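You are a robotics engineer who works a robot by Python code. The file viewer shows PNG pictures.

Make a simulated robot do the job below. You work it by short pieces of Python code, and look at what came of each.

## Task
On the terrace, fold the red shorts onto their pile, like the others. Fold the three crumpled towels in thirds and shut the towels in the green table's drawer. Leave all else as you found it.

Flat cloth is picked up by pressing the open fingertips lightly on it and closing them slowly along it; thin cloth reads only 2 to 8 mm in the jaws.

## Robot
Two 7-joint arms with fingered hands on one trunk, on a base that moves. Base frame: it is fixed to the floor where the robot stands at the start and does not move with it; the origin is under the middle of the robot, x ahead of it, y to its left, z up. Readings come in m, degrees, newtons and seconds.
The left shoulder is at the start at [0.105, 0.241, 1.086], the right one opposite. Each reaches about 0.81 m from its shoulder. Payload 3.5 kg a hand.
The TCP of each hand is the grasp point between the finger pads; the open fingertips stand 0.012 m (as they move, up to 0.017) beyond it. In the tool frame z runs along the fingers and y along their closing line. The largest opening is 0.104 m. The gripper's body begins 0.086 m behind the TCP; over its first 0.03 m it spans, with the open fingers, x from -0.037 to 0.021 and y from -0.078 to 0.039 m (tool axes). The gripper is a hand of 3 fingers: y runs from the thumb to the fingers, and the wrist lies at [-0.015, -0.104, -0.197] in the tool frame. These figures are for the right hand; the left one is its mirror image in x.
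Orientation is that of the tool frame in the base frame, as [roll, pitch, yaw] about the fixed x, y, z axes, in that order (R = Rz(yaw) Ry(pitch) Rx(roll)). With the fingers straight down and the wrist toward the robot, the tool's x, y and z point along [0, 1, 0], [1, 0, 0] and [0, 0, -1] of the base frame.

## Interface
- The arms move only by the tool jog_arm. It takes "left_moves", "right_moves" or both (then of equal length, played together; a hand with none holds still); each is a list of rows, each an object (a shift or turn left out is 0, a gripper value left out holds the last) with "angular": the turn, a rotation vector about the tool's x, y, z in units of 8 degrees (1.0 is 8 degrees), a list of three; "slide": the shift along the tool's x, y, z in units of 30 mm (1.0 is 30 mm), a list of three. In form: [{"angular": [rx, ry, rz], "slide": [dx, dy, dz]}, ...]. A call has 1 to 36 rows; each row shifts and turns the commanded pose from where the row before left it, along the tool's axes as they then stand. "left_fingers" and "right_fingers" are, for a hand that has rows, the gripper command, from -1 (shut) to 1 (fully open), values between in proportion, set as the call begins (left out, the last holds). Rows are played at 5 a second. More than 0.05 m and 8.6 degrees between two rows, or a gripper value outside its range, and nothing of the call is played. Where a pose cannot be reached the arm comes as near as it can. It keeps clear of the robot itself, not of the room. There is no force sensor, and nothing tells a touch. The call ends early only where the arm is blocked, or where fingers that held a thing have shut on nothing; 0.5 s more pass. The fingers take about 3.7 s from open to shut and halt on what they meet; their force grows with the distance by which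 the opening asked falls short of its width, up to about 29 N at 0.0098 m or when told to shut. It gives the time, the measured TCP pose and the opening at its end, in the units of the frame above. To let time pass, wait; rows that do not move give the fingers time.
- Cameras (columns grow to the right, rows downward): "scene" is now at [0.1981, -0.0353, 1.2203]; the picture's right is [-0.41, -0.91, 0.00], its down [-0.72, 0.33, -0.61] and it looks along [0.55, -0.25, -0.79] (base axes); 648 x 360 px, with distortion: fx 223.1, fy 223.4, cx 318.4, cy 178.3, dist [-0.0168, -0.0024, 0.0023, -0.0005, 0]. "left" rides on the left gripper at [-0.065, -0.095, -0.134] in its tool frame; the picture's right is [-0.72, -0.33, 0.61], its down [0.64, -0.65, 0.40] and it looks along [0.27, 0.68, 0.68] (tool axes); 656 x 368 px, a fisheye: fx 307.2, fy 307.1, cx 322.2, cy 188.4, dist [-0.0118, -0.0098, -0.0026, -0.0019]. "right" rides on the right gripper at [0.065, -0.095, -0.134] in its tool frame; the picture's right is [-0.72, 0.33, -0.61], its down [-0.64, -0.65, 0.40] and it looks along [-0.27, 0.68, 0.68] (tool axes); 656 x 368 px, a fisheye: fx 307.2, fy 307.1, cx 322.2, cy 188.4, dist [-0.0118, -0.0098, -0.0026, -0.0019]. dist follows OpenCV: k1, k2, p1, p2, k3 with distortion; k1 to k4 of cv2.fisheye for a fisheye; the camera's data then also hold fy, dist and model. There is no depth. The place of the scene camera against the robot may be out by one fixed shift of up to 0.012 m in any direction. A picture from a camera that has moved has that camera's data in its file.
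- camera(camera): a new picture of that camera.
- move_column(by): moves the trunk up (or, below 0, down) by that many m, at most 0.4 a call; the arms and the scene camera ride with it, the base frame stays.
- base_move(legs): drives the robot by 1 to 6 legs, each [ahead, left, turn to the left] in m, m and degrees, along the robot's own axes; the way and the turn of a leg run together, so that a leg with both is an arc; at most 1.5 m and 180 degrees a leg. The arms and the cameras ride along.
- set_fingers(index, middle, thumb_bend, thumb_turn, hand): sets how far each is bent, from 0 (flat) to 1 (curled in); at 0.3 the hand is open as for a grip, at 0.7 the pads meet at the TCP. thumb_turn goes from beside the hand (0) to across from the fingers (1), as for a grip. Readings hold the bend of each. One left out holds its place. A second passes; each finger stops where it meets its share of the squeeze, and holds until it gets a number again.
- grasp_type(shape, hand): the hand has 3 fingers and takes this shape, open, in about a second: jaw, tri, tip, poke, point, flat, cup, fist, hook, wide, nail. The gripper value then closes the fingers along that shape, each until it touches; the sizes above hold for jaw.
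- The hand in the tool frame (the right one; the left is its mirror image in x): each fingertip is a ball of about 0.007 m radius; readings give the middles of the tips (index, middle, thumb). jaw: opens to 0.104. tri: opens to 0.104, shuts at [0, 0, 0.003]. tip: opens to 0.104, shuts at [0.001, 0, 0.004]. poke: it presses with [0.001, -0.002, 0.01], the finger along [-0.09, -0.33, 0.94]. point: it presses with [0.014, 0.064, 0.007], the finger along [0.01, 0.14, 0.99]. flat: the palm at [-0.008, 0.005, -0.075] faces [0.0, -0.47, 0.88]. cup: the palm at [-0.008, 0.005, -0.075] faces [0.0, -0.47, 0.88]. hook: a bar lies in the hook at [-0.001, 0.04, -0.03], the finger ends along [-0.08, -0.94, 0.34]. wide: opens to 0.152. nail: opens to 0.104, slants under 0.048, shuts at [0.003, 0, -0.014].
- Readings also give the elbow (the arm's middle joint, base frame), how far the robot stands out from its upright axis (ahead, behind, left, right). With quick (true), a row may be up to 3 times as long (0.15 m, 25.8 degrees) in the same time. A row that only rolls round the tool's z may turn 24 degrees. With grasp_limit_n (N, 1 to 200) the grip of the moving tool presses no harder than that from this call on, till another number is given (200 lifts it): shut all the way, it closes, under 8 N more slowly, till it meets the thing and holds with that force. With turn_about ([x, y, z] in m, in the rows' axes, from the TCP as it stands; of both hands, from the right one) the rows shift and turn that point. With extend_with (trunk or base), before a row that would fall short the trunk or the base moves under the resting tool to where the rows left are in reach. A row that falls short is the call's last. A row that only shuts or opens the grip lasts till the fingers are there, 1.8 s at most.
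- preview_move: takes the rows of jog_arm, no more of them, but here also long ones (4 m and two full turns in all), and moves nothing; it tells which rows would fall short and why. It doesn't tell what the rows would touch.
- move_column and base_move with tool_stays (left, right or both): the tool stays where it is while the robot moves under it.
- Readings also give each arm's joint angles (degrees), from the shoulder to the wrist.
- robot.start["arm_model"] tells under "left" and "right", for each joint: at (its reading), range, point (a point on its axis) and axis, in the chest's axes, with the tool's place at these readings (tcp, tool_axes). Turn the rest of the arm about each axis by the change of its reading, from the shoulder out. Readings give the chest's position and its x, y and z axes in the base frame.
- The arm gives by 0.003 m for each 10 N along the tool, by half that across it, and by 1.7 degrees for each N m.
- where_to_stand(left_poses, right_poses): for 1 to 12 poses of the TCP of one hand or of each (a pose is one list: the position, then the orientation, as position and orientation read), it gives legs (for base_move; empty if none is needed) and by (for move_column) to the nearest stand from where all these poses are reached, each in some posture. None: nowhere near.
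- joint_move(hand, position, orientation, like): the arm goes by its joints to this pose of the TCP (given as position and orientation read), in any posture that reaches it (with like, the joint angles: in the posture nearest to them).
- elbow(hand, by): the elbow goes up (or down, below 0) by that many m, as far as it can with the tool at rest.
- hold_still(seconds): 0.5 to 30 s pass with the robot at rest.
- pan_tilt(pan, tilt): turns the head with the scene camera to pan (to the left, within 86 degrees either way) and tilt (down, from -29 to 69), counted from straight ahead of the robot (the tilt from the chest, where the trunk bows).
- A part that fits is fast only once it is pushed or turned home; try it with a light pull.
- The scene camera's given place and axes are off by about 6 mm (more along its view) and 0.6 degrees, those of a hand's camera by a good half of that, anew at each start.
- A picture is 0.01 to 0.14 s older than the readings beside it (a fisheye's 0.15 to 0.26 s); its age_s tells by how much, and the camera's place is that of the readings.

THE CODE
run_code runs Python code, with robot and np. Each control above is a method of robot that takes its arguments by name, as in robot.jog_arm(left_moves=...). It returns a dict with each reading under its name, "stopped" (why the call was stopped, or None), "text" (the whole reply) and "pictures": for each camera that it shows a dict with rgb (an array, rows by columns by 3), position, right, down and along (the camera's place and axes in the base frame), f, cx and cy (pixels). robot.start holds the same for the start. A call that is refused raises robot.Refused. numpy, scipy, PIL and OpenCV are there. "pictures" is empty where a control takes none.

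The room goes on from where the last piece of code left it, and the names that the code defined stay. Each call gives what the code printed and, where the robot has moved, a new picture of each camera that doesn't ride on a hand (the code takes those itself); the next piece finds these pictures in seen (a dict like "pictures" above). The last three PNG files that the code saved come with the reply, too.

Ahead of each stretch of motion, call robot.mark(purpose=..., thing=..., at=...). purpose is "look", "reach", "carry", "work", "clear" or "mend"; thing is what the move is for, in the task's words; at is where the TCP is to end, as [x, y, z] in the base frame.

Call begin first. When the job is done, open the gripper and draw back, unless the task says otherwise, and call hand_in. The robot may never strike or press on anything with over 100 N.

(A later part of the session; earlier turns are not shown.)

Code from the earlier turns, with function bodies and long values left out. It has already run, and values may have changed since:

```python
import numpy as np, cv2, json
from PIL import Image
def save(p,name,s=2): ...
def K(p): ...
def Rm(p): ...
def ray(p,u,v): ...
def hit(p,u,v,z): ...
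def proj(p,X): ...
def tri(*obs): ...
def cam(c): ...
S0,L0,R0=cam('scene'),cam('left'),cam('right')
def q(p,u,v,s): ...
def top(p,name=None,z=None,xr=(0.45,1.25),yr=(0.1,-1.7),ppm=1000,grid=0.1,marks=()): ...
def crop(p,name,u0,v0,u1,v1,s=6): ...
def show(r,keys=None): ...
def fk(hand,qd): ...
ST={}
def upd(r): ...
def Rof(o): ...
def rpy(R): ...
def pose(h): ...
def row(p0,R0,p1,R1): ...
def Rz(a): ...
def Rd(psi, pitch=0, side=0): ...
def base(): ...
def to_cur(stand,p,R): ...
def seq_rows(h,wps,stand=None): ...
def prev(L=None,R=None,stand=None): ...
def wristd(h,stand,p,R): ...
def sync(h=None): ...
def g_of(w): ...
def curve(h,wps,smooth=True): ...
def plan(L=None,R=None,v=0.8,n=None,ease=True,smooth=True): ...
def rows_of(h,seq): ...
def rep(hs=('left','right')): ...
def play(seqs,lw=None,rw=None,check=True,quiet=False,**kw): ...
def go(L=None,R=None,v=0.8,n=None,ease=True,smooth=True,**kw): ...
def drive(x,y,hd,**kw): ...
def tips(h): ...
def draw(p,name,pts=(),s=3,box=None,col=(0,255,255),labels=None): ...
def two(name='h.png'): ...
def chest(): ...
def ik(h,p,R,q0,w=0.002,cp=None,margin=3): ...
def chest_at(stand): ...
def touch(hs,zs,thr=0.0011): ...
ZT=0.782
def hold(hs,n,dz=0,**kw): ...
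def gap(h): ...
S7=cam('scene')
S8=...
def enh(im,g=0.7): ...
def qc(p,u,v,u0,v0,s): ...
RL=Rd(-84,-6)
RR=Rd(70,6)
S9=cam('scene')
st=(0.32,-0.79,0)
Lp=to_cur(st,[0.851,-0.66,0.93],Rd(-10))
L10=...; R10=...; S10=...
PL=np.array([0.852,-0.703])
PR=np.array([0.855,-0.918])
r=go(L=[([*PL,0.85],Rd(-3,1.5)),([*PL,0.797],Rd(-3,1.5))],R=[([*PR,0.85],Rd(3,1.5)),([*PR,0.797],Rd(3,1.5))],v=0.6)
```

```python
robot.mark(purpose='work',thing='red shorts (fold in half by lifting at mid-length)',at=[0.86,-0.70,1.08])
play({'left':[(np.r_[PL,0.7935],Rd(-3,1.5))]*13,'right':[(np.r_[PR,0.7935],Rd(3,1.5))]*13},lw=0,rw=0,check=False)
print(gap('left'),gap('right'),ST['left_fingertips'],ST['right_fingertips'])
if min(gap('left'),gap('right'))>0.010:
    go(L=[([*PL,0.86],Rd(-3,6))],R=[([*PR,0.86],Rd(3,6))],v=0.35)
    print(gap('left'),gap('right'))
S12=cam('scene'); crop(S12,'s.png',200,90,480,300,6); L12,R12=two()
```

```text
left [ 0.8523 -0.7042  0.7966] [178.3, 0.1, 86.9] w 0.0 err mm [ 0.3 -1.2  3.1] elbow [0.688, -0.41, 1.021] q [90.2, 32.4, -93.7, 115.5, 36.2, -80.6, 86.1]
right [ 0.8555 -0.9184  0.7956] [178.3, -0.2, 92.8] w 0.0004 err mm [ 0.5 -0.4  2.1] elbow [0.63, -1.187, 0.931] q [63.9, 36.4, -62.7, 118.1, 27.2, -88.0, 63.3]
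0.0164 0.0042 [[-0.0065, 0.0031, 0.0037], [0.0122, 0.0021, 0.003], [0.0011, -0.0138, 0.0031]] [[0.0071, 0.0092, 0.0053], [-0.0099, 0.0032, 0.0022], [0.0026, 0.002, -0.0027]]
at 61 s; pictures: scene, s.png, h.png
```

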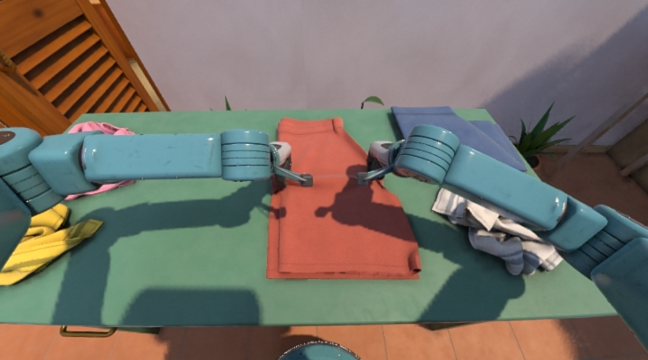

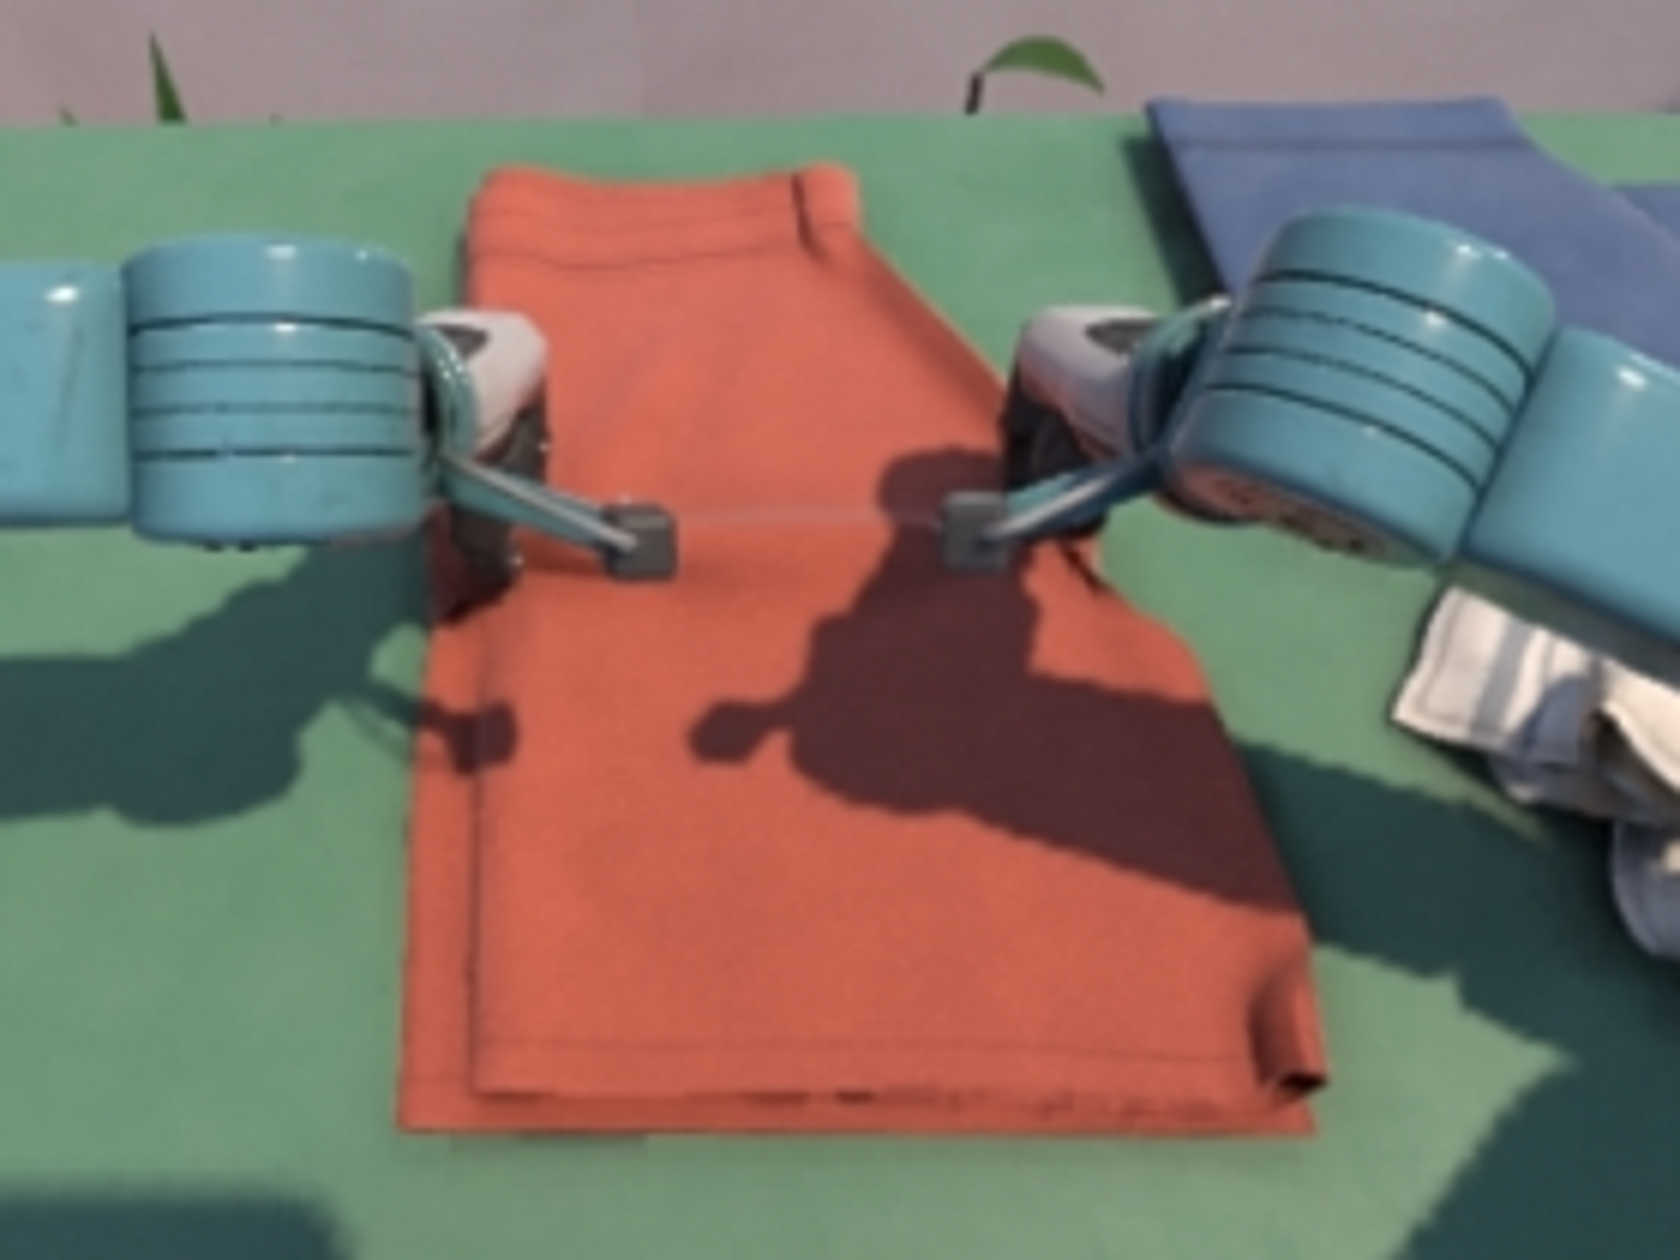

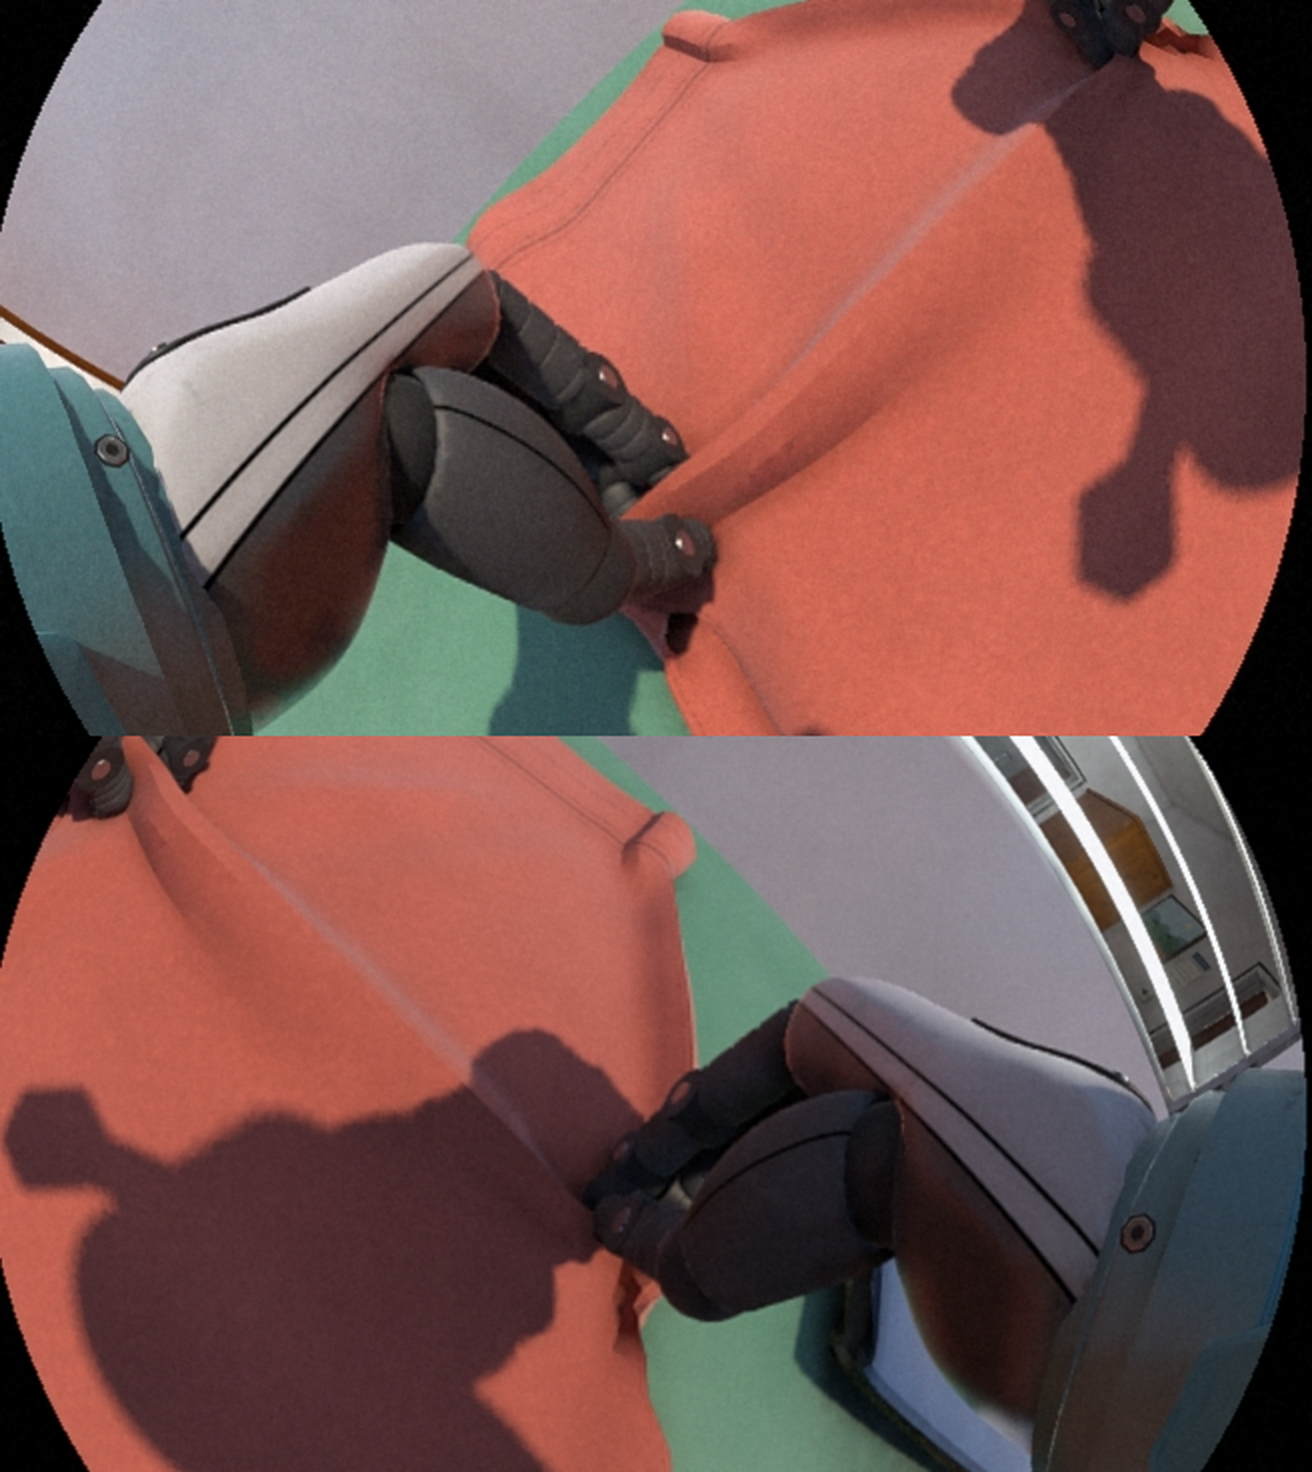

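```python
robot.mark(purpose='mend',thing='red shorts (right edge, regrip)',at=[0.855,-0.915,0.794])
go(R=[([*PR,0.815],Rd(3,3))],n=2,quiet=True)
hold(['right'],11,rw=0.06)
L13,R13=two()
top(R13,'tr.png',z=0.792,xr=(0.72,1.0),yr=(-0.68,-1.02),ppm=3000,grid=0.05)
```

```text
right [ 0.8547 -0.9179  0.8155] [177.0, -0.1, 92.8] w 0.059 err mm [-0.3  0.1  0.5] elbow [0.635, -1.189, 0.941] q [66.1, 36.8, -62.7, 120.3, 28.2, -89.9, 64.3]
at 65 s; pictures: scene, h.png, tr.png
```

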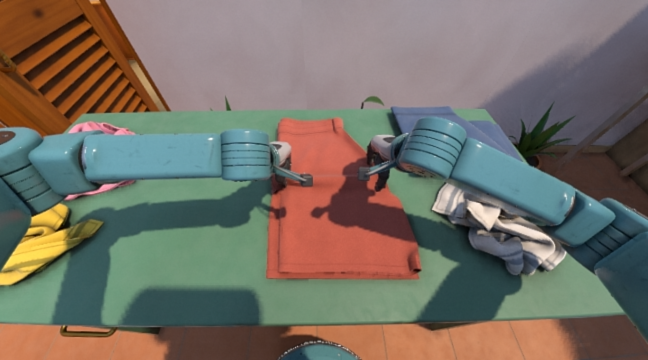

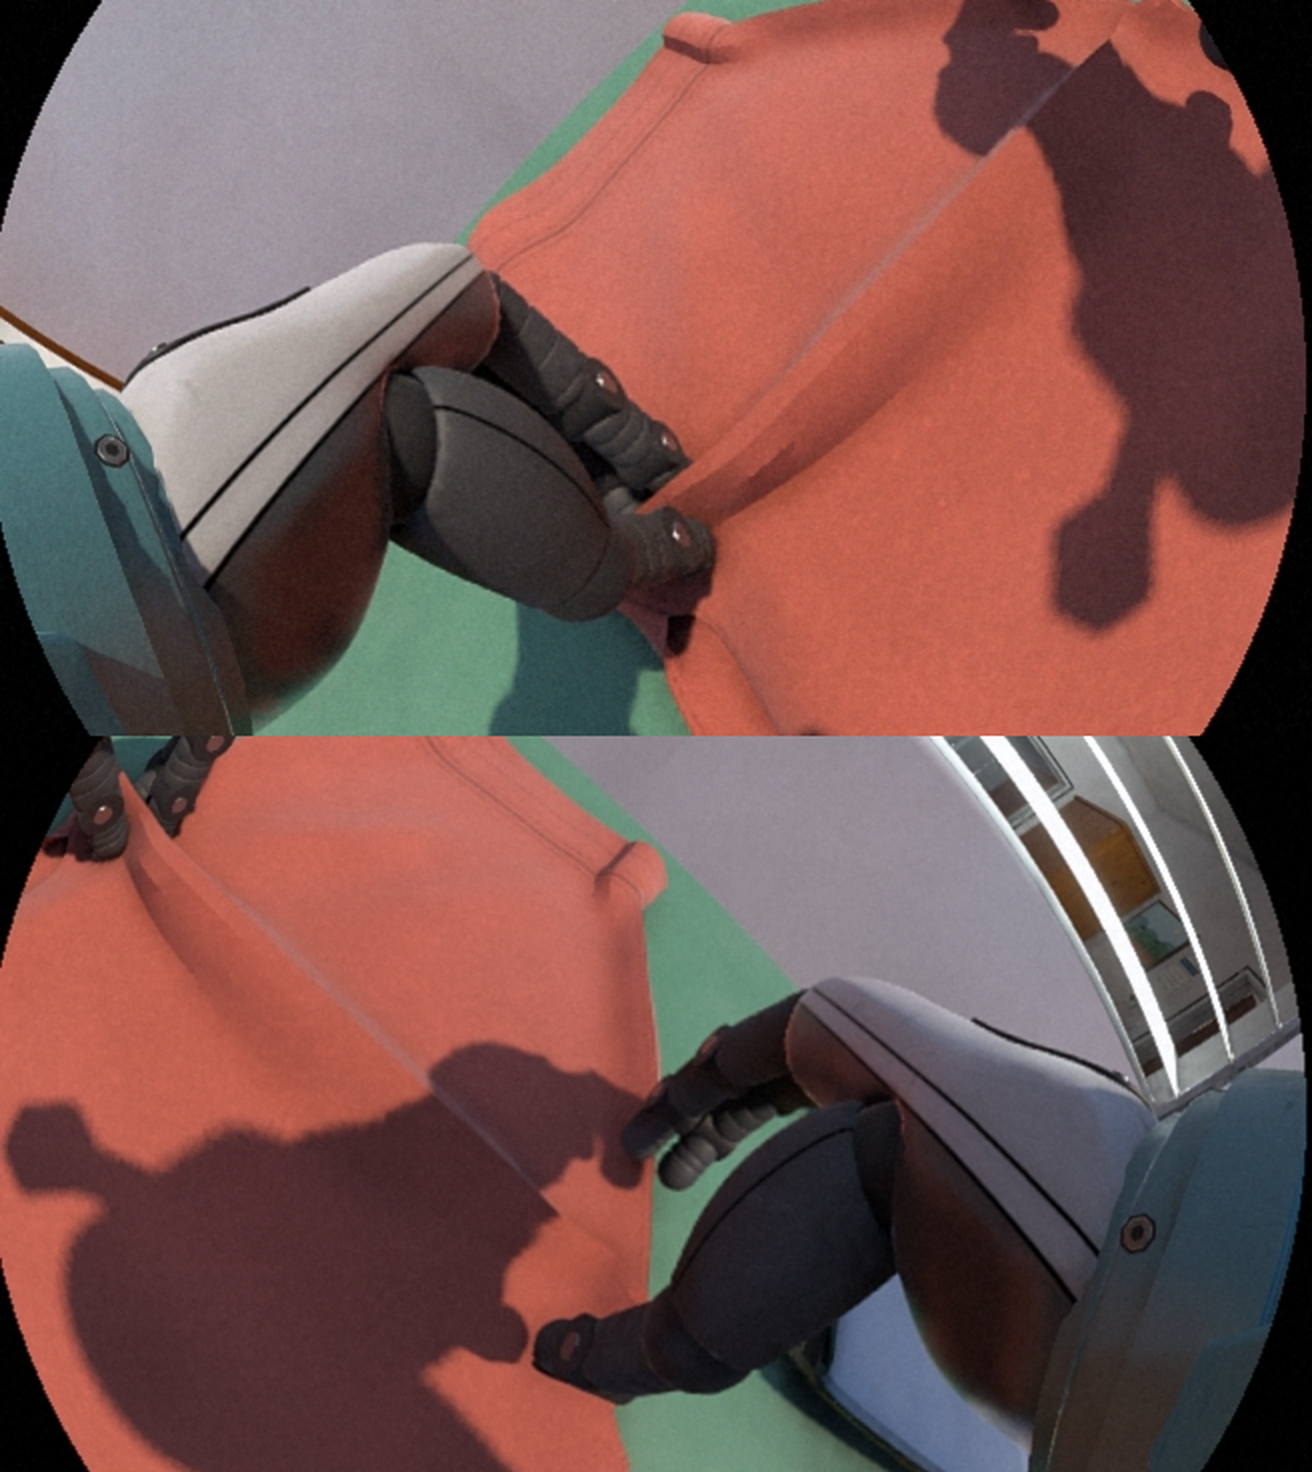

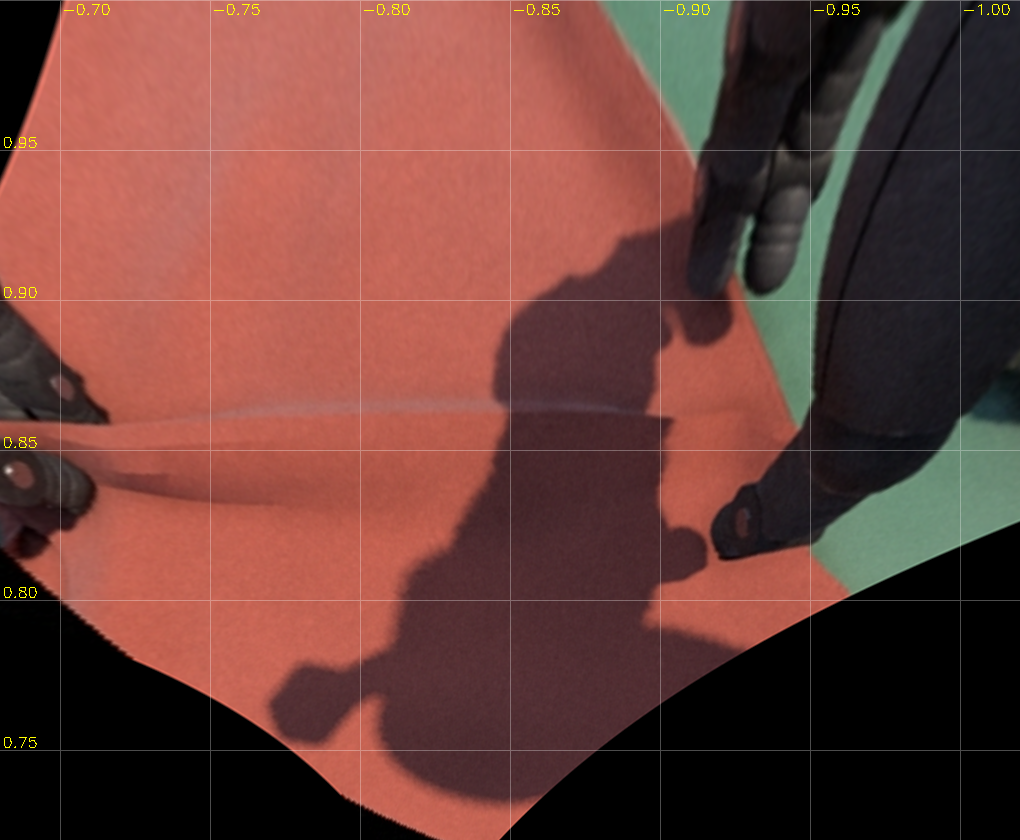

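```python
PR=np.array([0.847,-0.913])
go(R=[([*PR,0.7955],Rd(3,4))],n=3)
print(ST['right_bend'])
play({'right':[(np.r_[PR,z],Rd(3,4)) for z in np.linspace(0.7952,0.7935,12)]},rw=0,check=False)
print(gap('left'),gap('right'),ST['left_fingertips'],ST['right_fingertips'])
L13,R13=two()
```

```text
right [ 0.8475 -0.9132  0.7979] [175.9, 0.0, 92.8] w 0.0585 err mm [ 0.5 -0.2  2.4] elbow [0.628, -1.188, 0.93] q [63.5, 36.7, -64.5, 121.1, 23.8, -88.7, 66.0]
[0.47, 0.47, 0.48, 1.0]
right [ 0.8478 -0.9121  0.7988] [175.6, -0.1, 92.8] w 0.0 err mm [0.8 0.9 5.3] elbow [0.628, -1.188, 0.93] q [63.4, 36.6, -64.5, 121.1, 23.5, -88.6, 66.0]
0.0158 0.0165 [[-0.0065, 0.0031, 0.0037], [0.0112, 0.001, 0.004], [0.0011, -0.0138, 0.0031]] [[0.0053, 0.0019, 0.0036], [-0.0115, 0.0018, 0.005], [0.0002, -0.0147, 0.0043]]
at 72 s; pictures: scene, h.png
```

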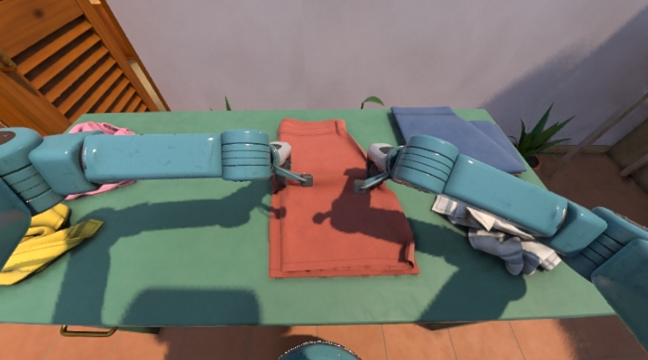

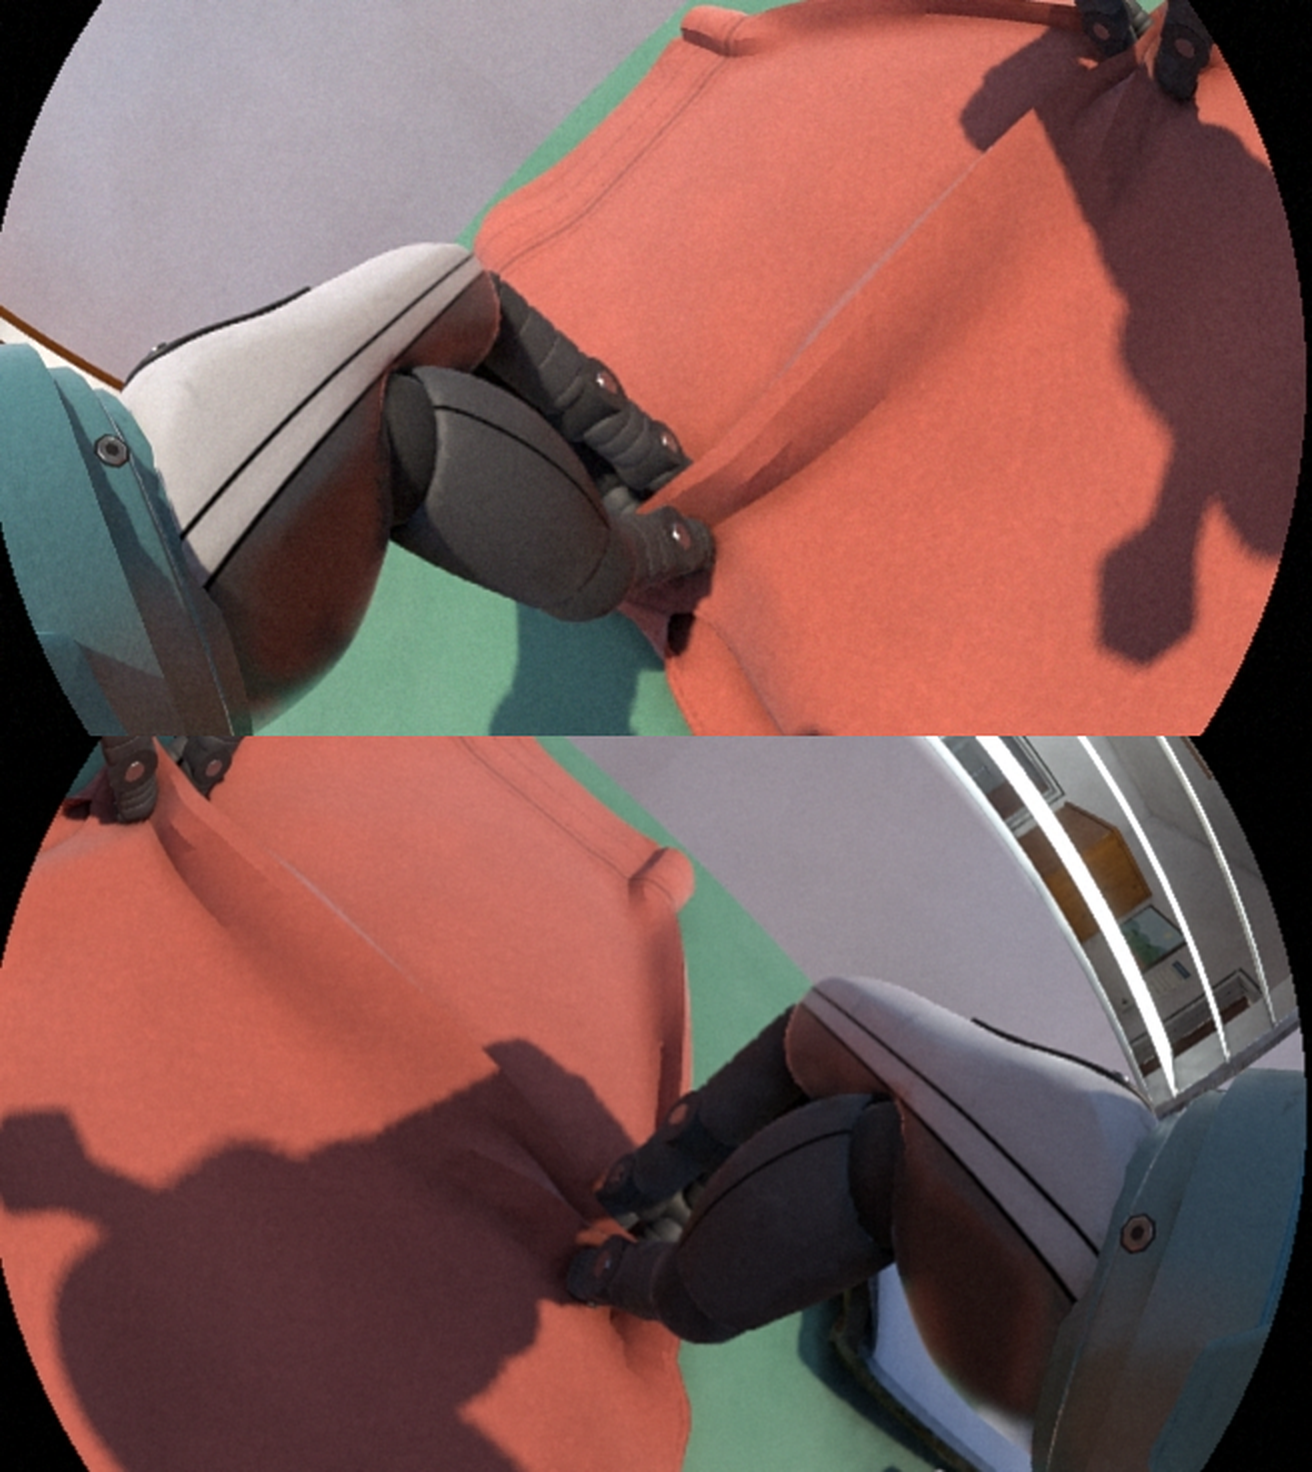

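```python
robot.mark(purpose='work',thing='red shorts (fold in half by lifting at mid-length)',at=[0.86,-0.70,1.08])
go(L=[([*PL,0.865],Rd(-3,8))],R=[([0.85,-0.915,0.865],Rd(3,8))],v=0.35)
print(gap('left'),gap('right'))
S12=cam('scene'); crop(S12,'s.png',200,90,480,300,6); L12,R12=two()
```

```text
left [ 0.8518 -0.703   0.8655] [172.0, 0.0, 86.9] w 0.0 err mm [-0.2  0.   0.5] elbow [0.69, -0.403, 1.052] q [96.3, 34.0, -90.2, 123.1, 37.4, -87.1, 87.5]
right [ 0.8506 -0.9148  0.8645] [172.0, -0.1, 92.9] w 0.0 err mm [ 0.6  0.2 -0.5] elbow [0.643, -1.189, 0.951] q [68.8, 36.6, -59.7, 126.6, 27.8, -95.7, 64.9]
0.0152 0.0162
at 73 s; pictures: scene, s.png, h.png
```

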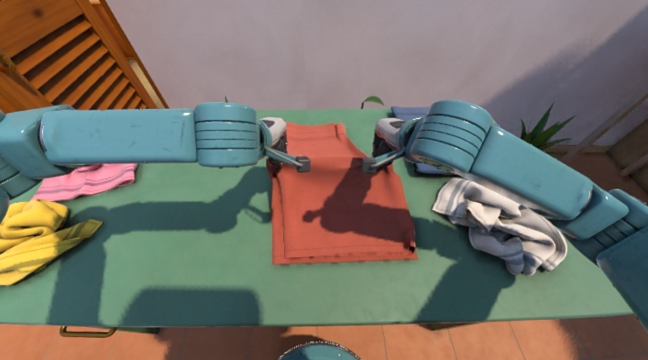

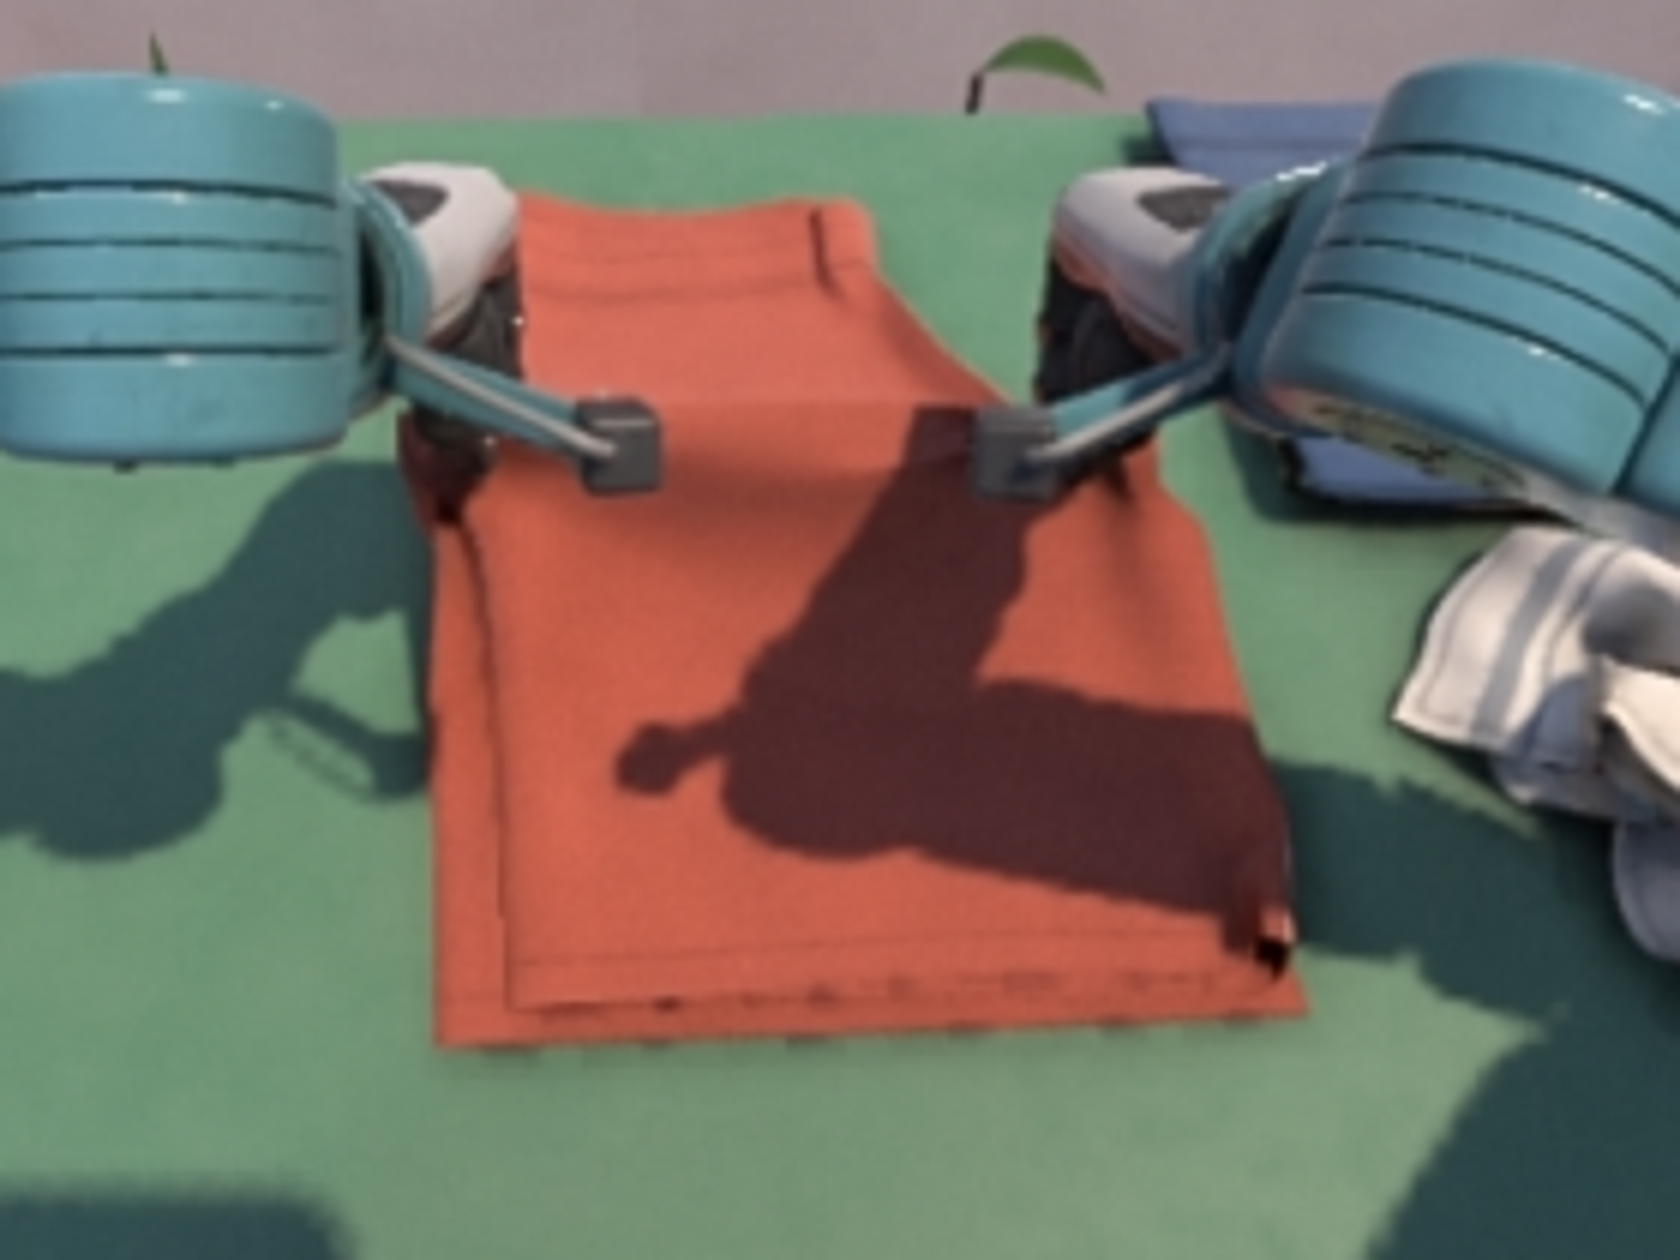

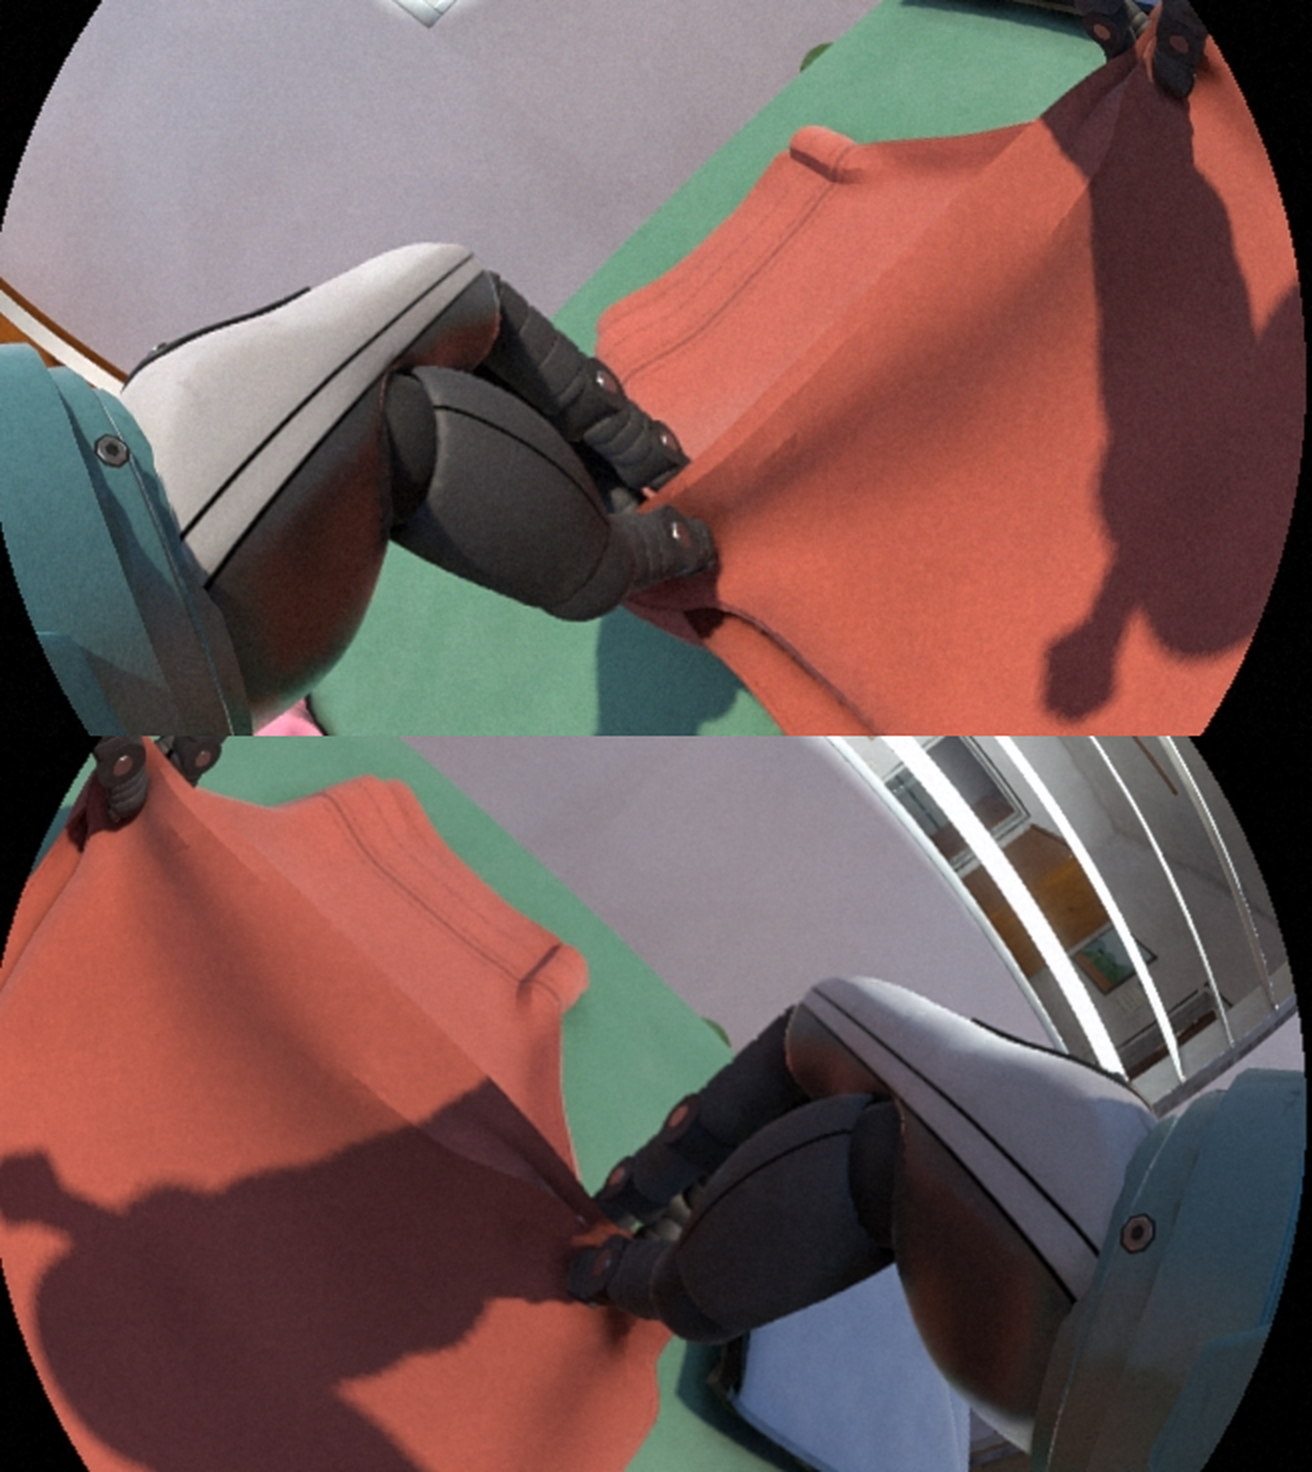

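```python
yl,yr=-0.703,-0.917
r=go(L=[([0.852,yl,0.96],Rd(-3,16)),([0.87,yl,1.05],Rd(-3,26)),([0.98,yl,1.09],Rd(-3,35))],R=[([0.852,yr,0.96],Rd(3,16)),([0.87,yr,1.05],Rd(3,26)),([0.98,yr,1.09],Rd(3,35))],v=0.45)
print(gap('left'),gap('right'))
S14=cam('scene'); save(S14,'s.png',3); L14,R14=two()
```

```text
left [ 0.9794 -0.7029  1.0907] [145.3, -0.1, 87.2] w 0.0 err mm [-0.6  0.1  0.7] elbow [0.696, -0.418, 1.137] q [113.5, 30.7, -81.4, 106.2, 33.2, -79.1, 74.8]
right [ 0.9806 -0.9167  1.09  ] [145.2, -0.1, 92.8] w 0.0 err mm [0.6 0.3 0. ] elbow [0.693, -1.16, 1.043] q [91.0, 30.1, -52.6, 109.0, 24.0, -85.4, 53.5]
0.0156 0.0156
at 77 s; pictures: scene, s.png, h.png
```

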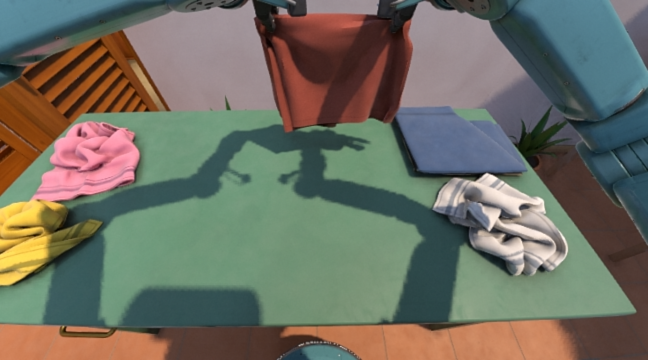

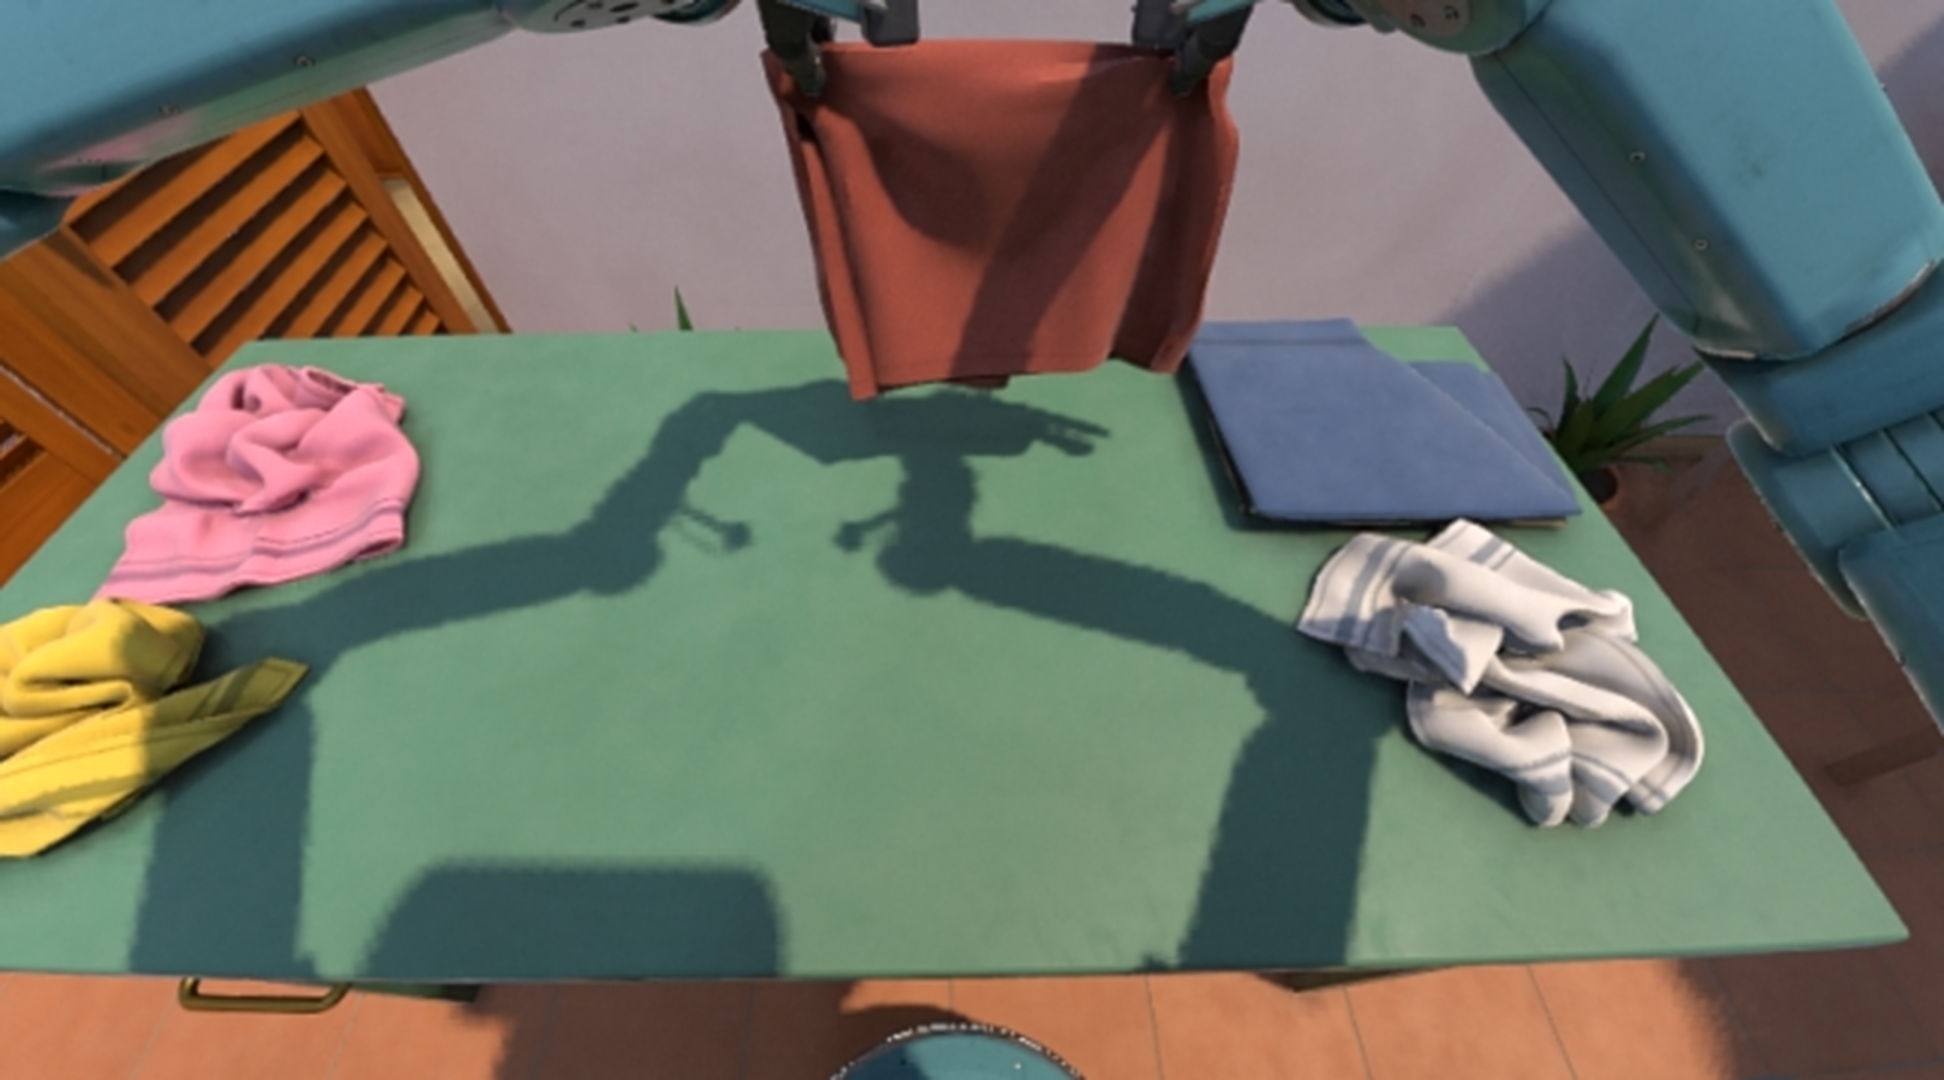

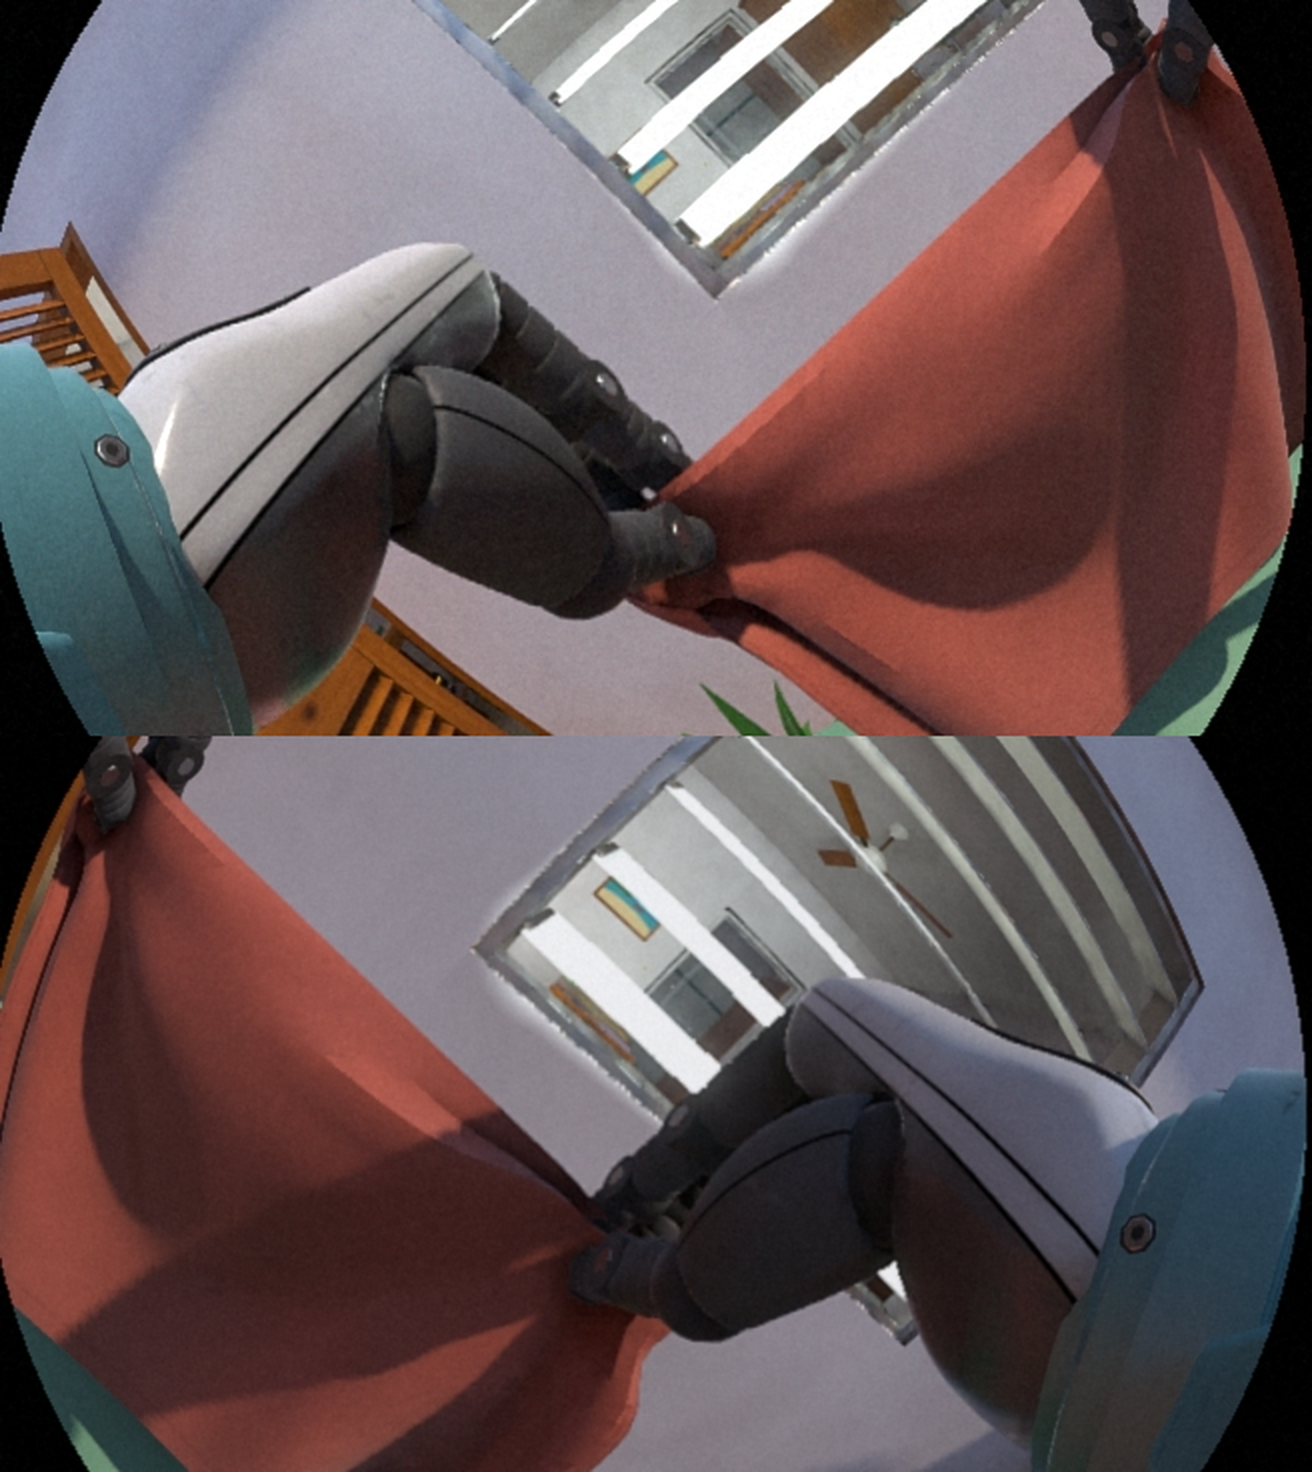

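```python
def hitx(p,u,v,x):
    o,d=ray(p,u,v); return (o+d*(x-o[0])/d[0]).round(3)
for uv in [(856,400),(930,381),(1000,387),(1100,368),(1172,373),(764,52),(1232,55)]: print(uv,hitx(*q(S14,*uv,3),0.987))
print('leg',hit(*q(S14,1297,990,3),0))
robot.mark(purpose='carry',thing='red shorts onto their pile',at=[0.885,-1.053,0.835])
b=base(); drive(b[0],b[1]-0.35,0); rep()
S15=cam('scene'); save(S15,'s.png',3)
```

```text
(856, 400) [ 0.987 -0.7    0.827]
(930, 381) [ 0.987 -0.766  0.848]
(1000, 387) [ 0.987 -0.827  0.842]
(1100, 368) [ 0.987 -0.911  0.862]
(1172, 373) [ 0.987 -0.973  0.857]
(764, 52) [ 0.987 -0.676  1.091]
(1232, 55) [ 0.987 -0.951  1.09 ]
leg [ 0.6033028  -1.30801027  0.        ]
base [ 0.3198 -1.1367  0.1   ] None
left [ 0.9789 -1.0548  1.0898] [145.3, -0.2, 87.4] w 0.0 err mm [0. 0. 0.] elbow [0.694, -0.77, 1.136] q [113.4, 30.6, -81.5, 106.2, 33.0, -79.1, 75.0]
right [ 0.9805 -1.2687  1.0888] [145.1, -0.2, 93.0] w 0.0 err mm [0. 0. 0.] elbow [0.693, -1.512, 1.042] q [90.8, 30.3, -52.6, 109.2, 23.9, -85.2, 53.5]
at 80 s; pictures: scene, s.png
```

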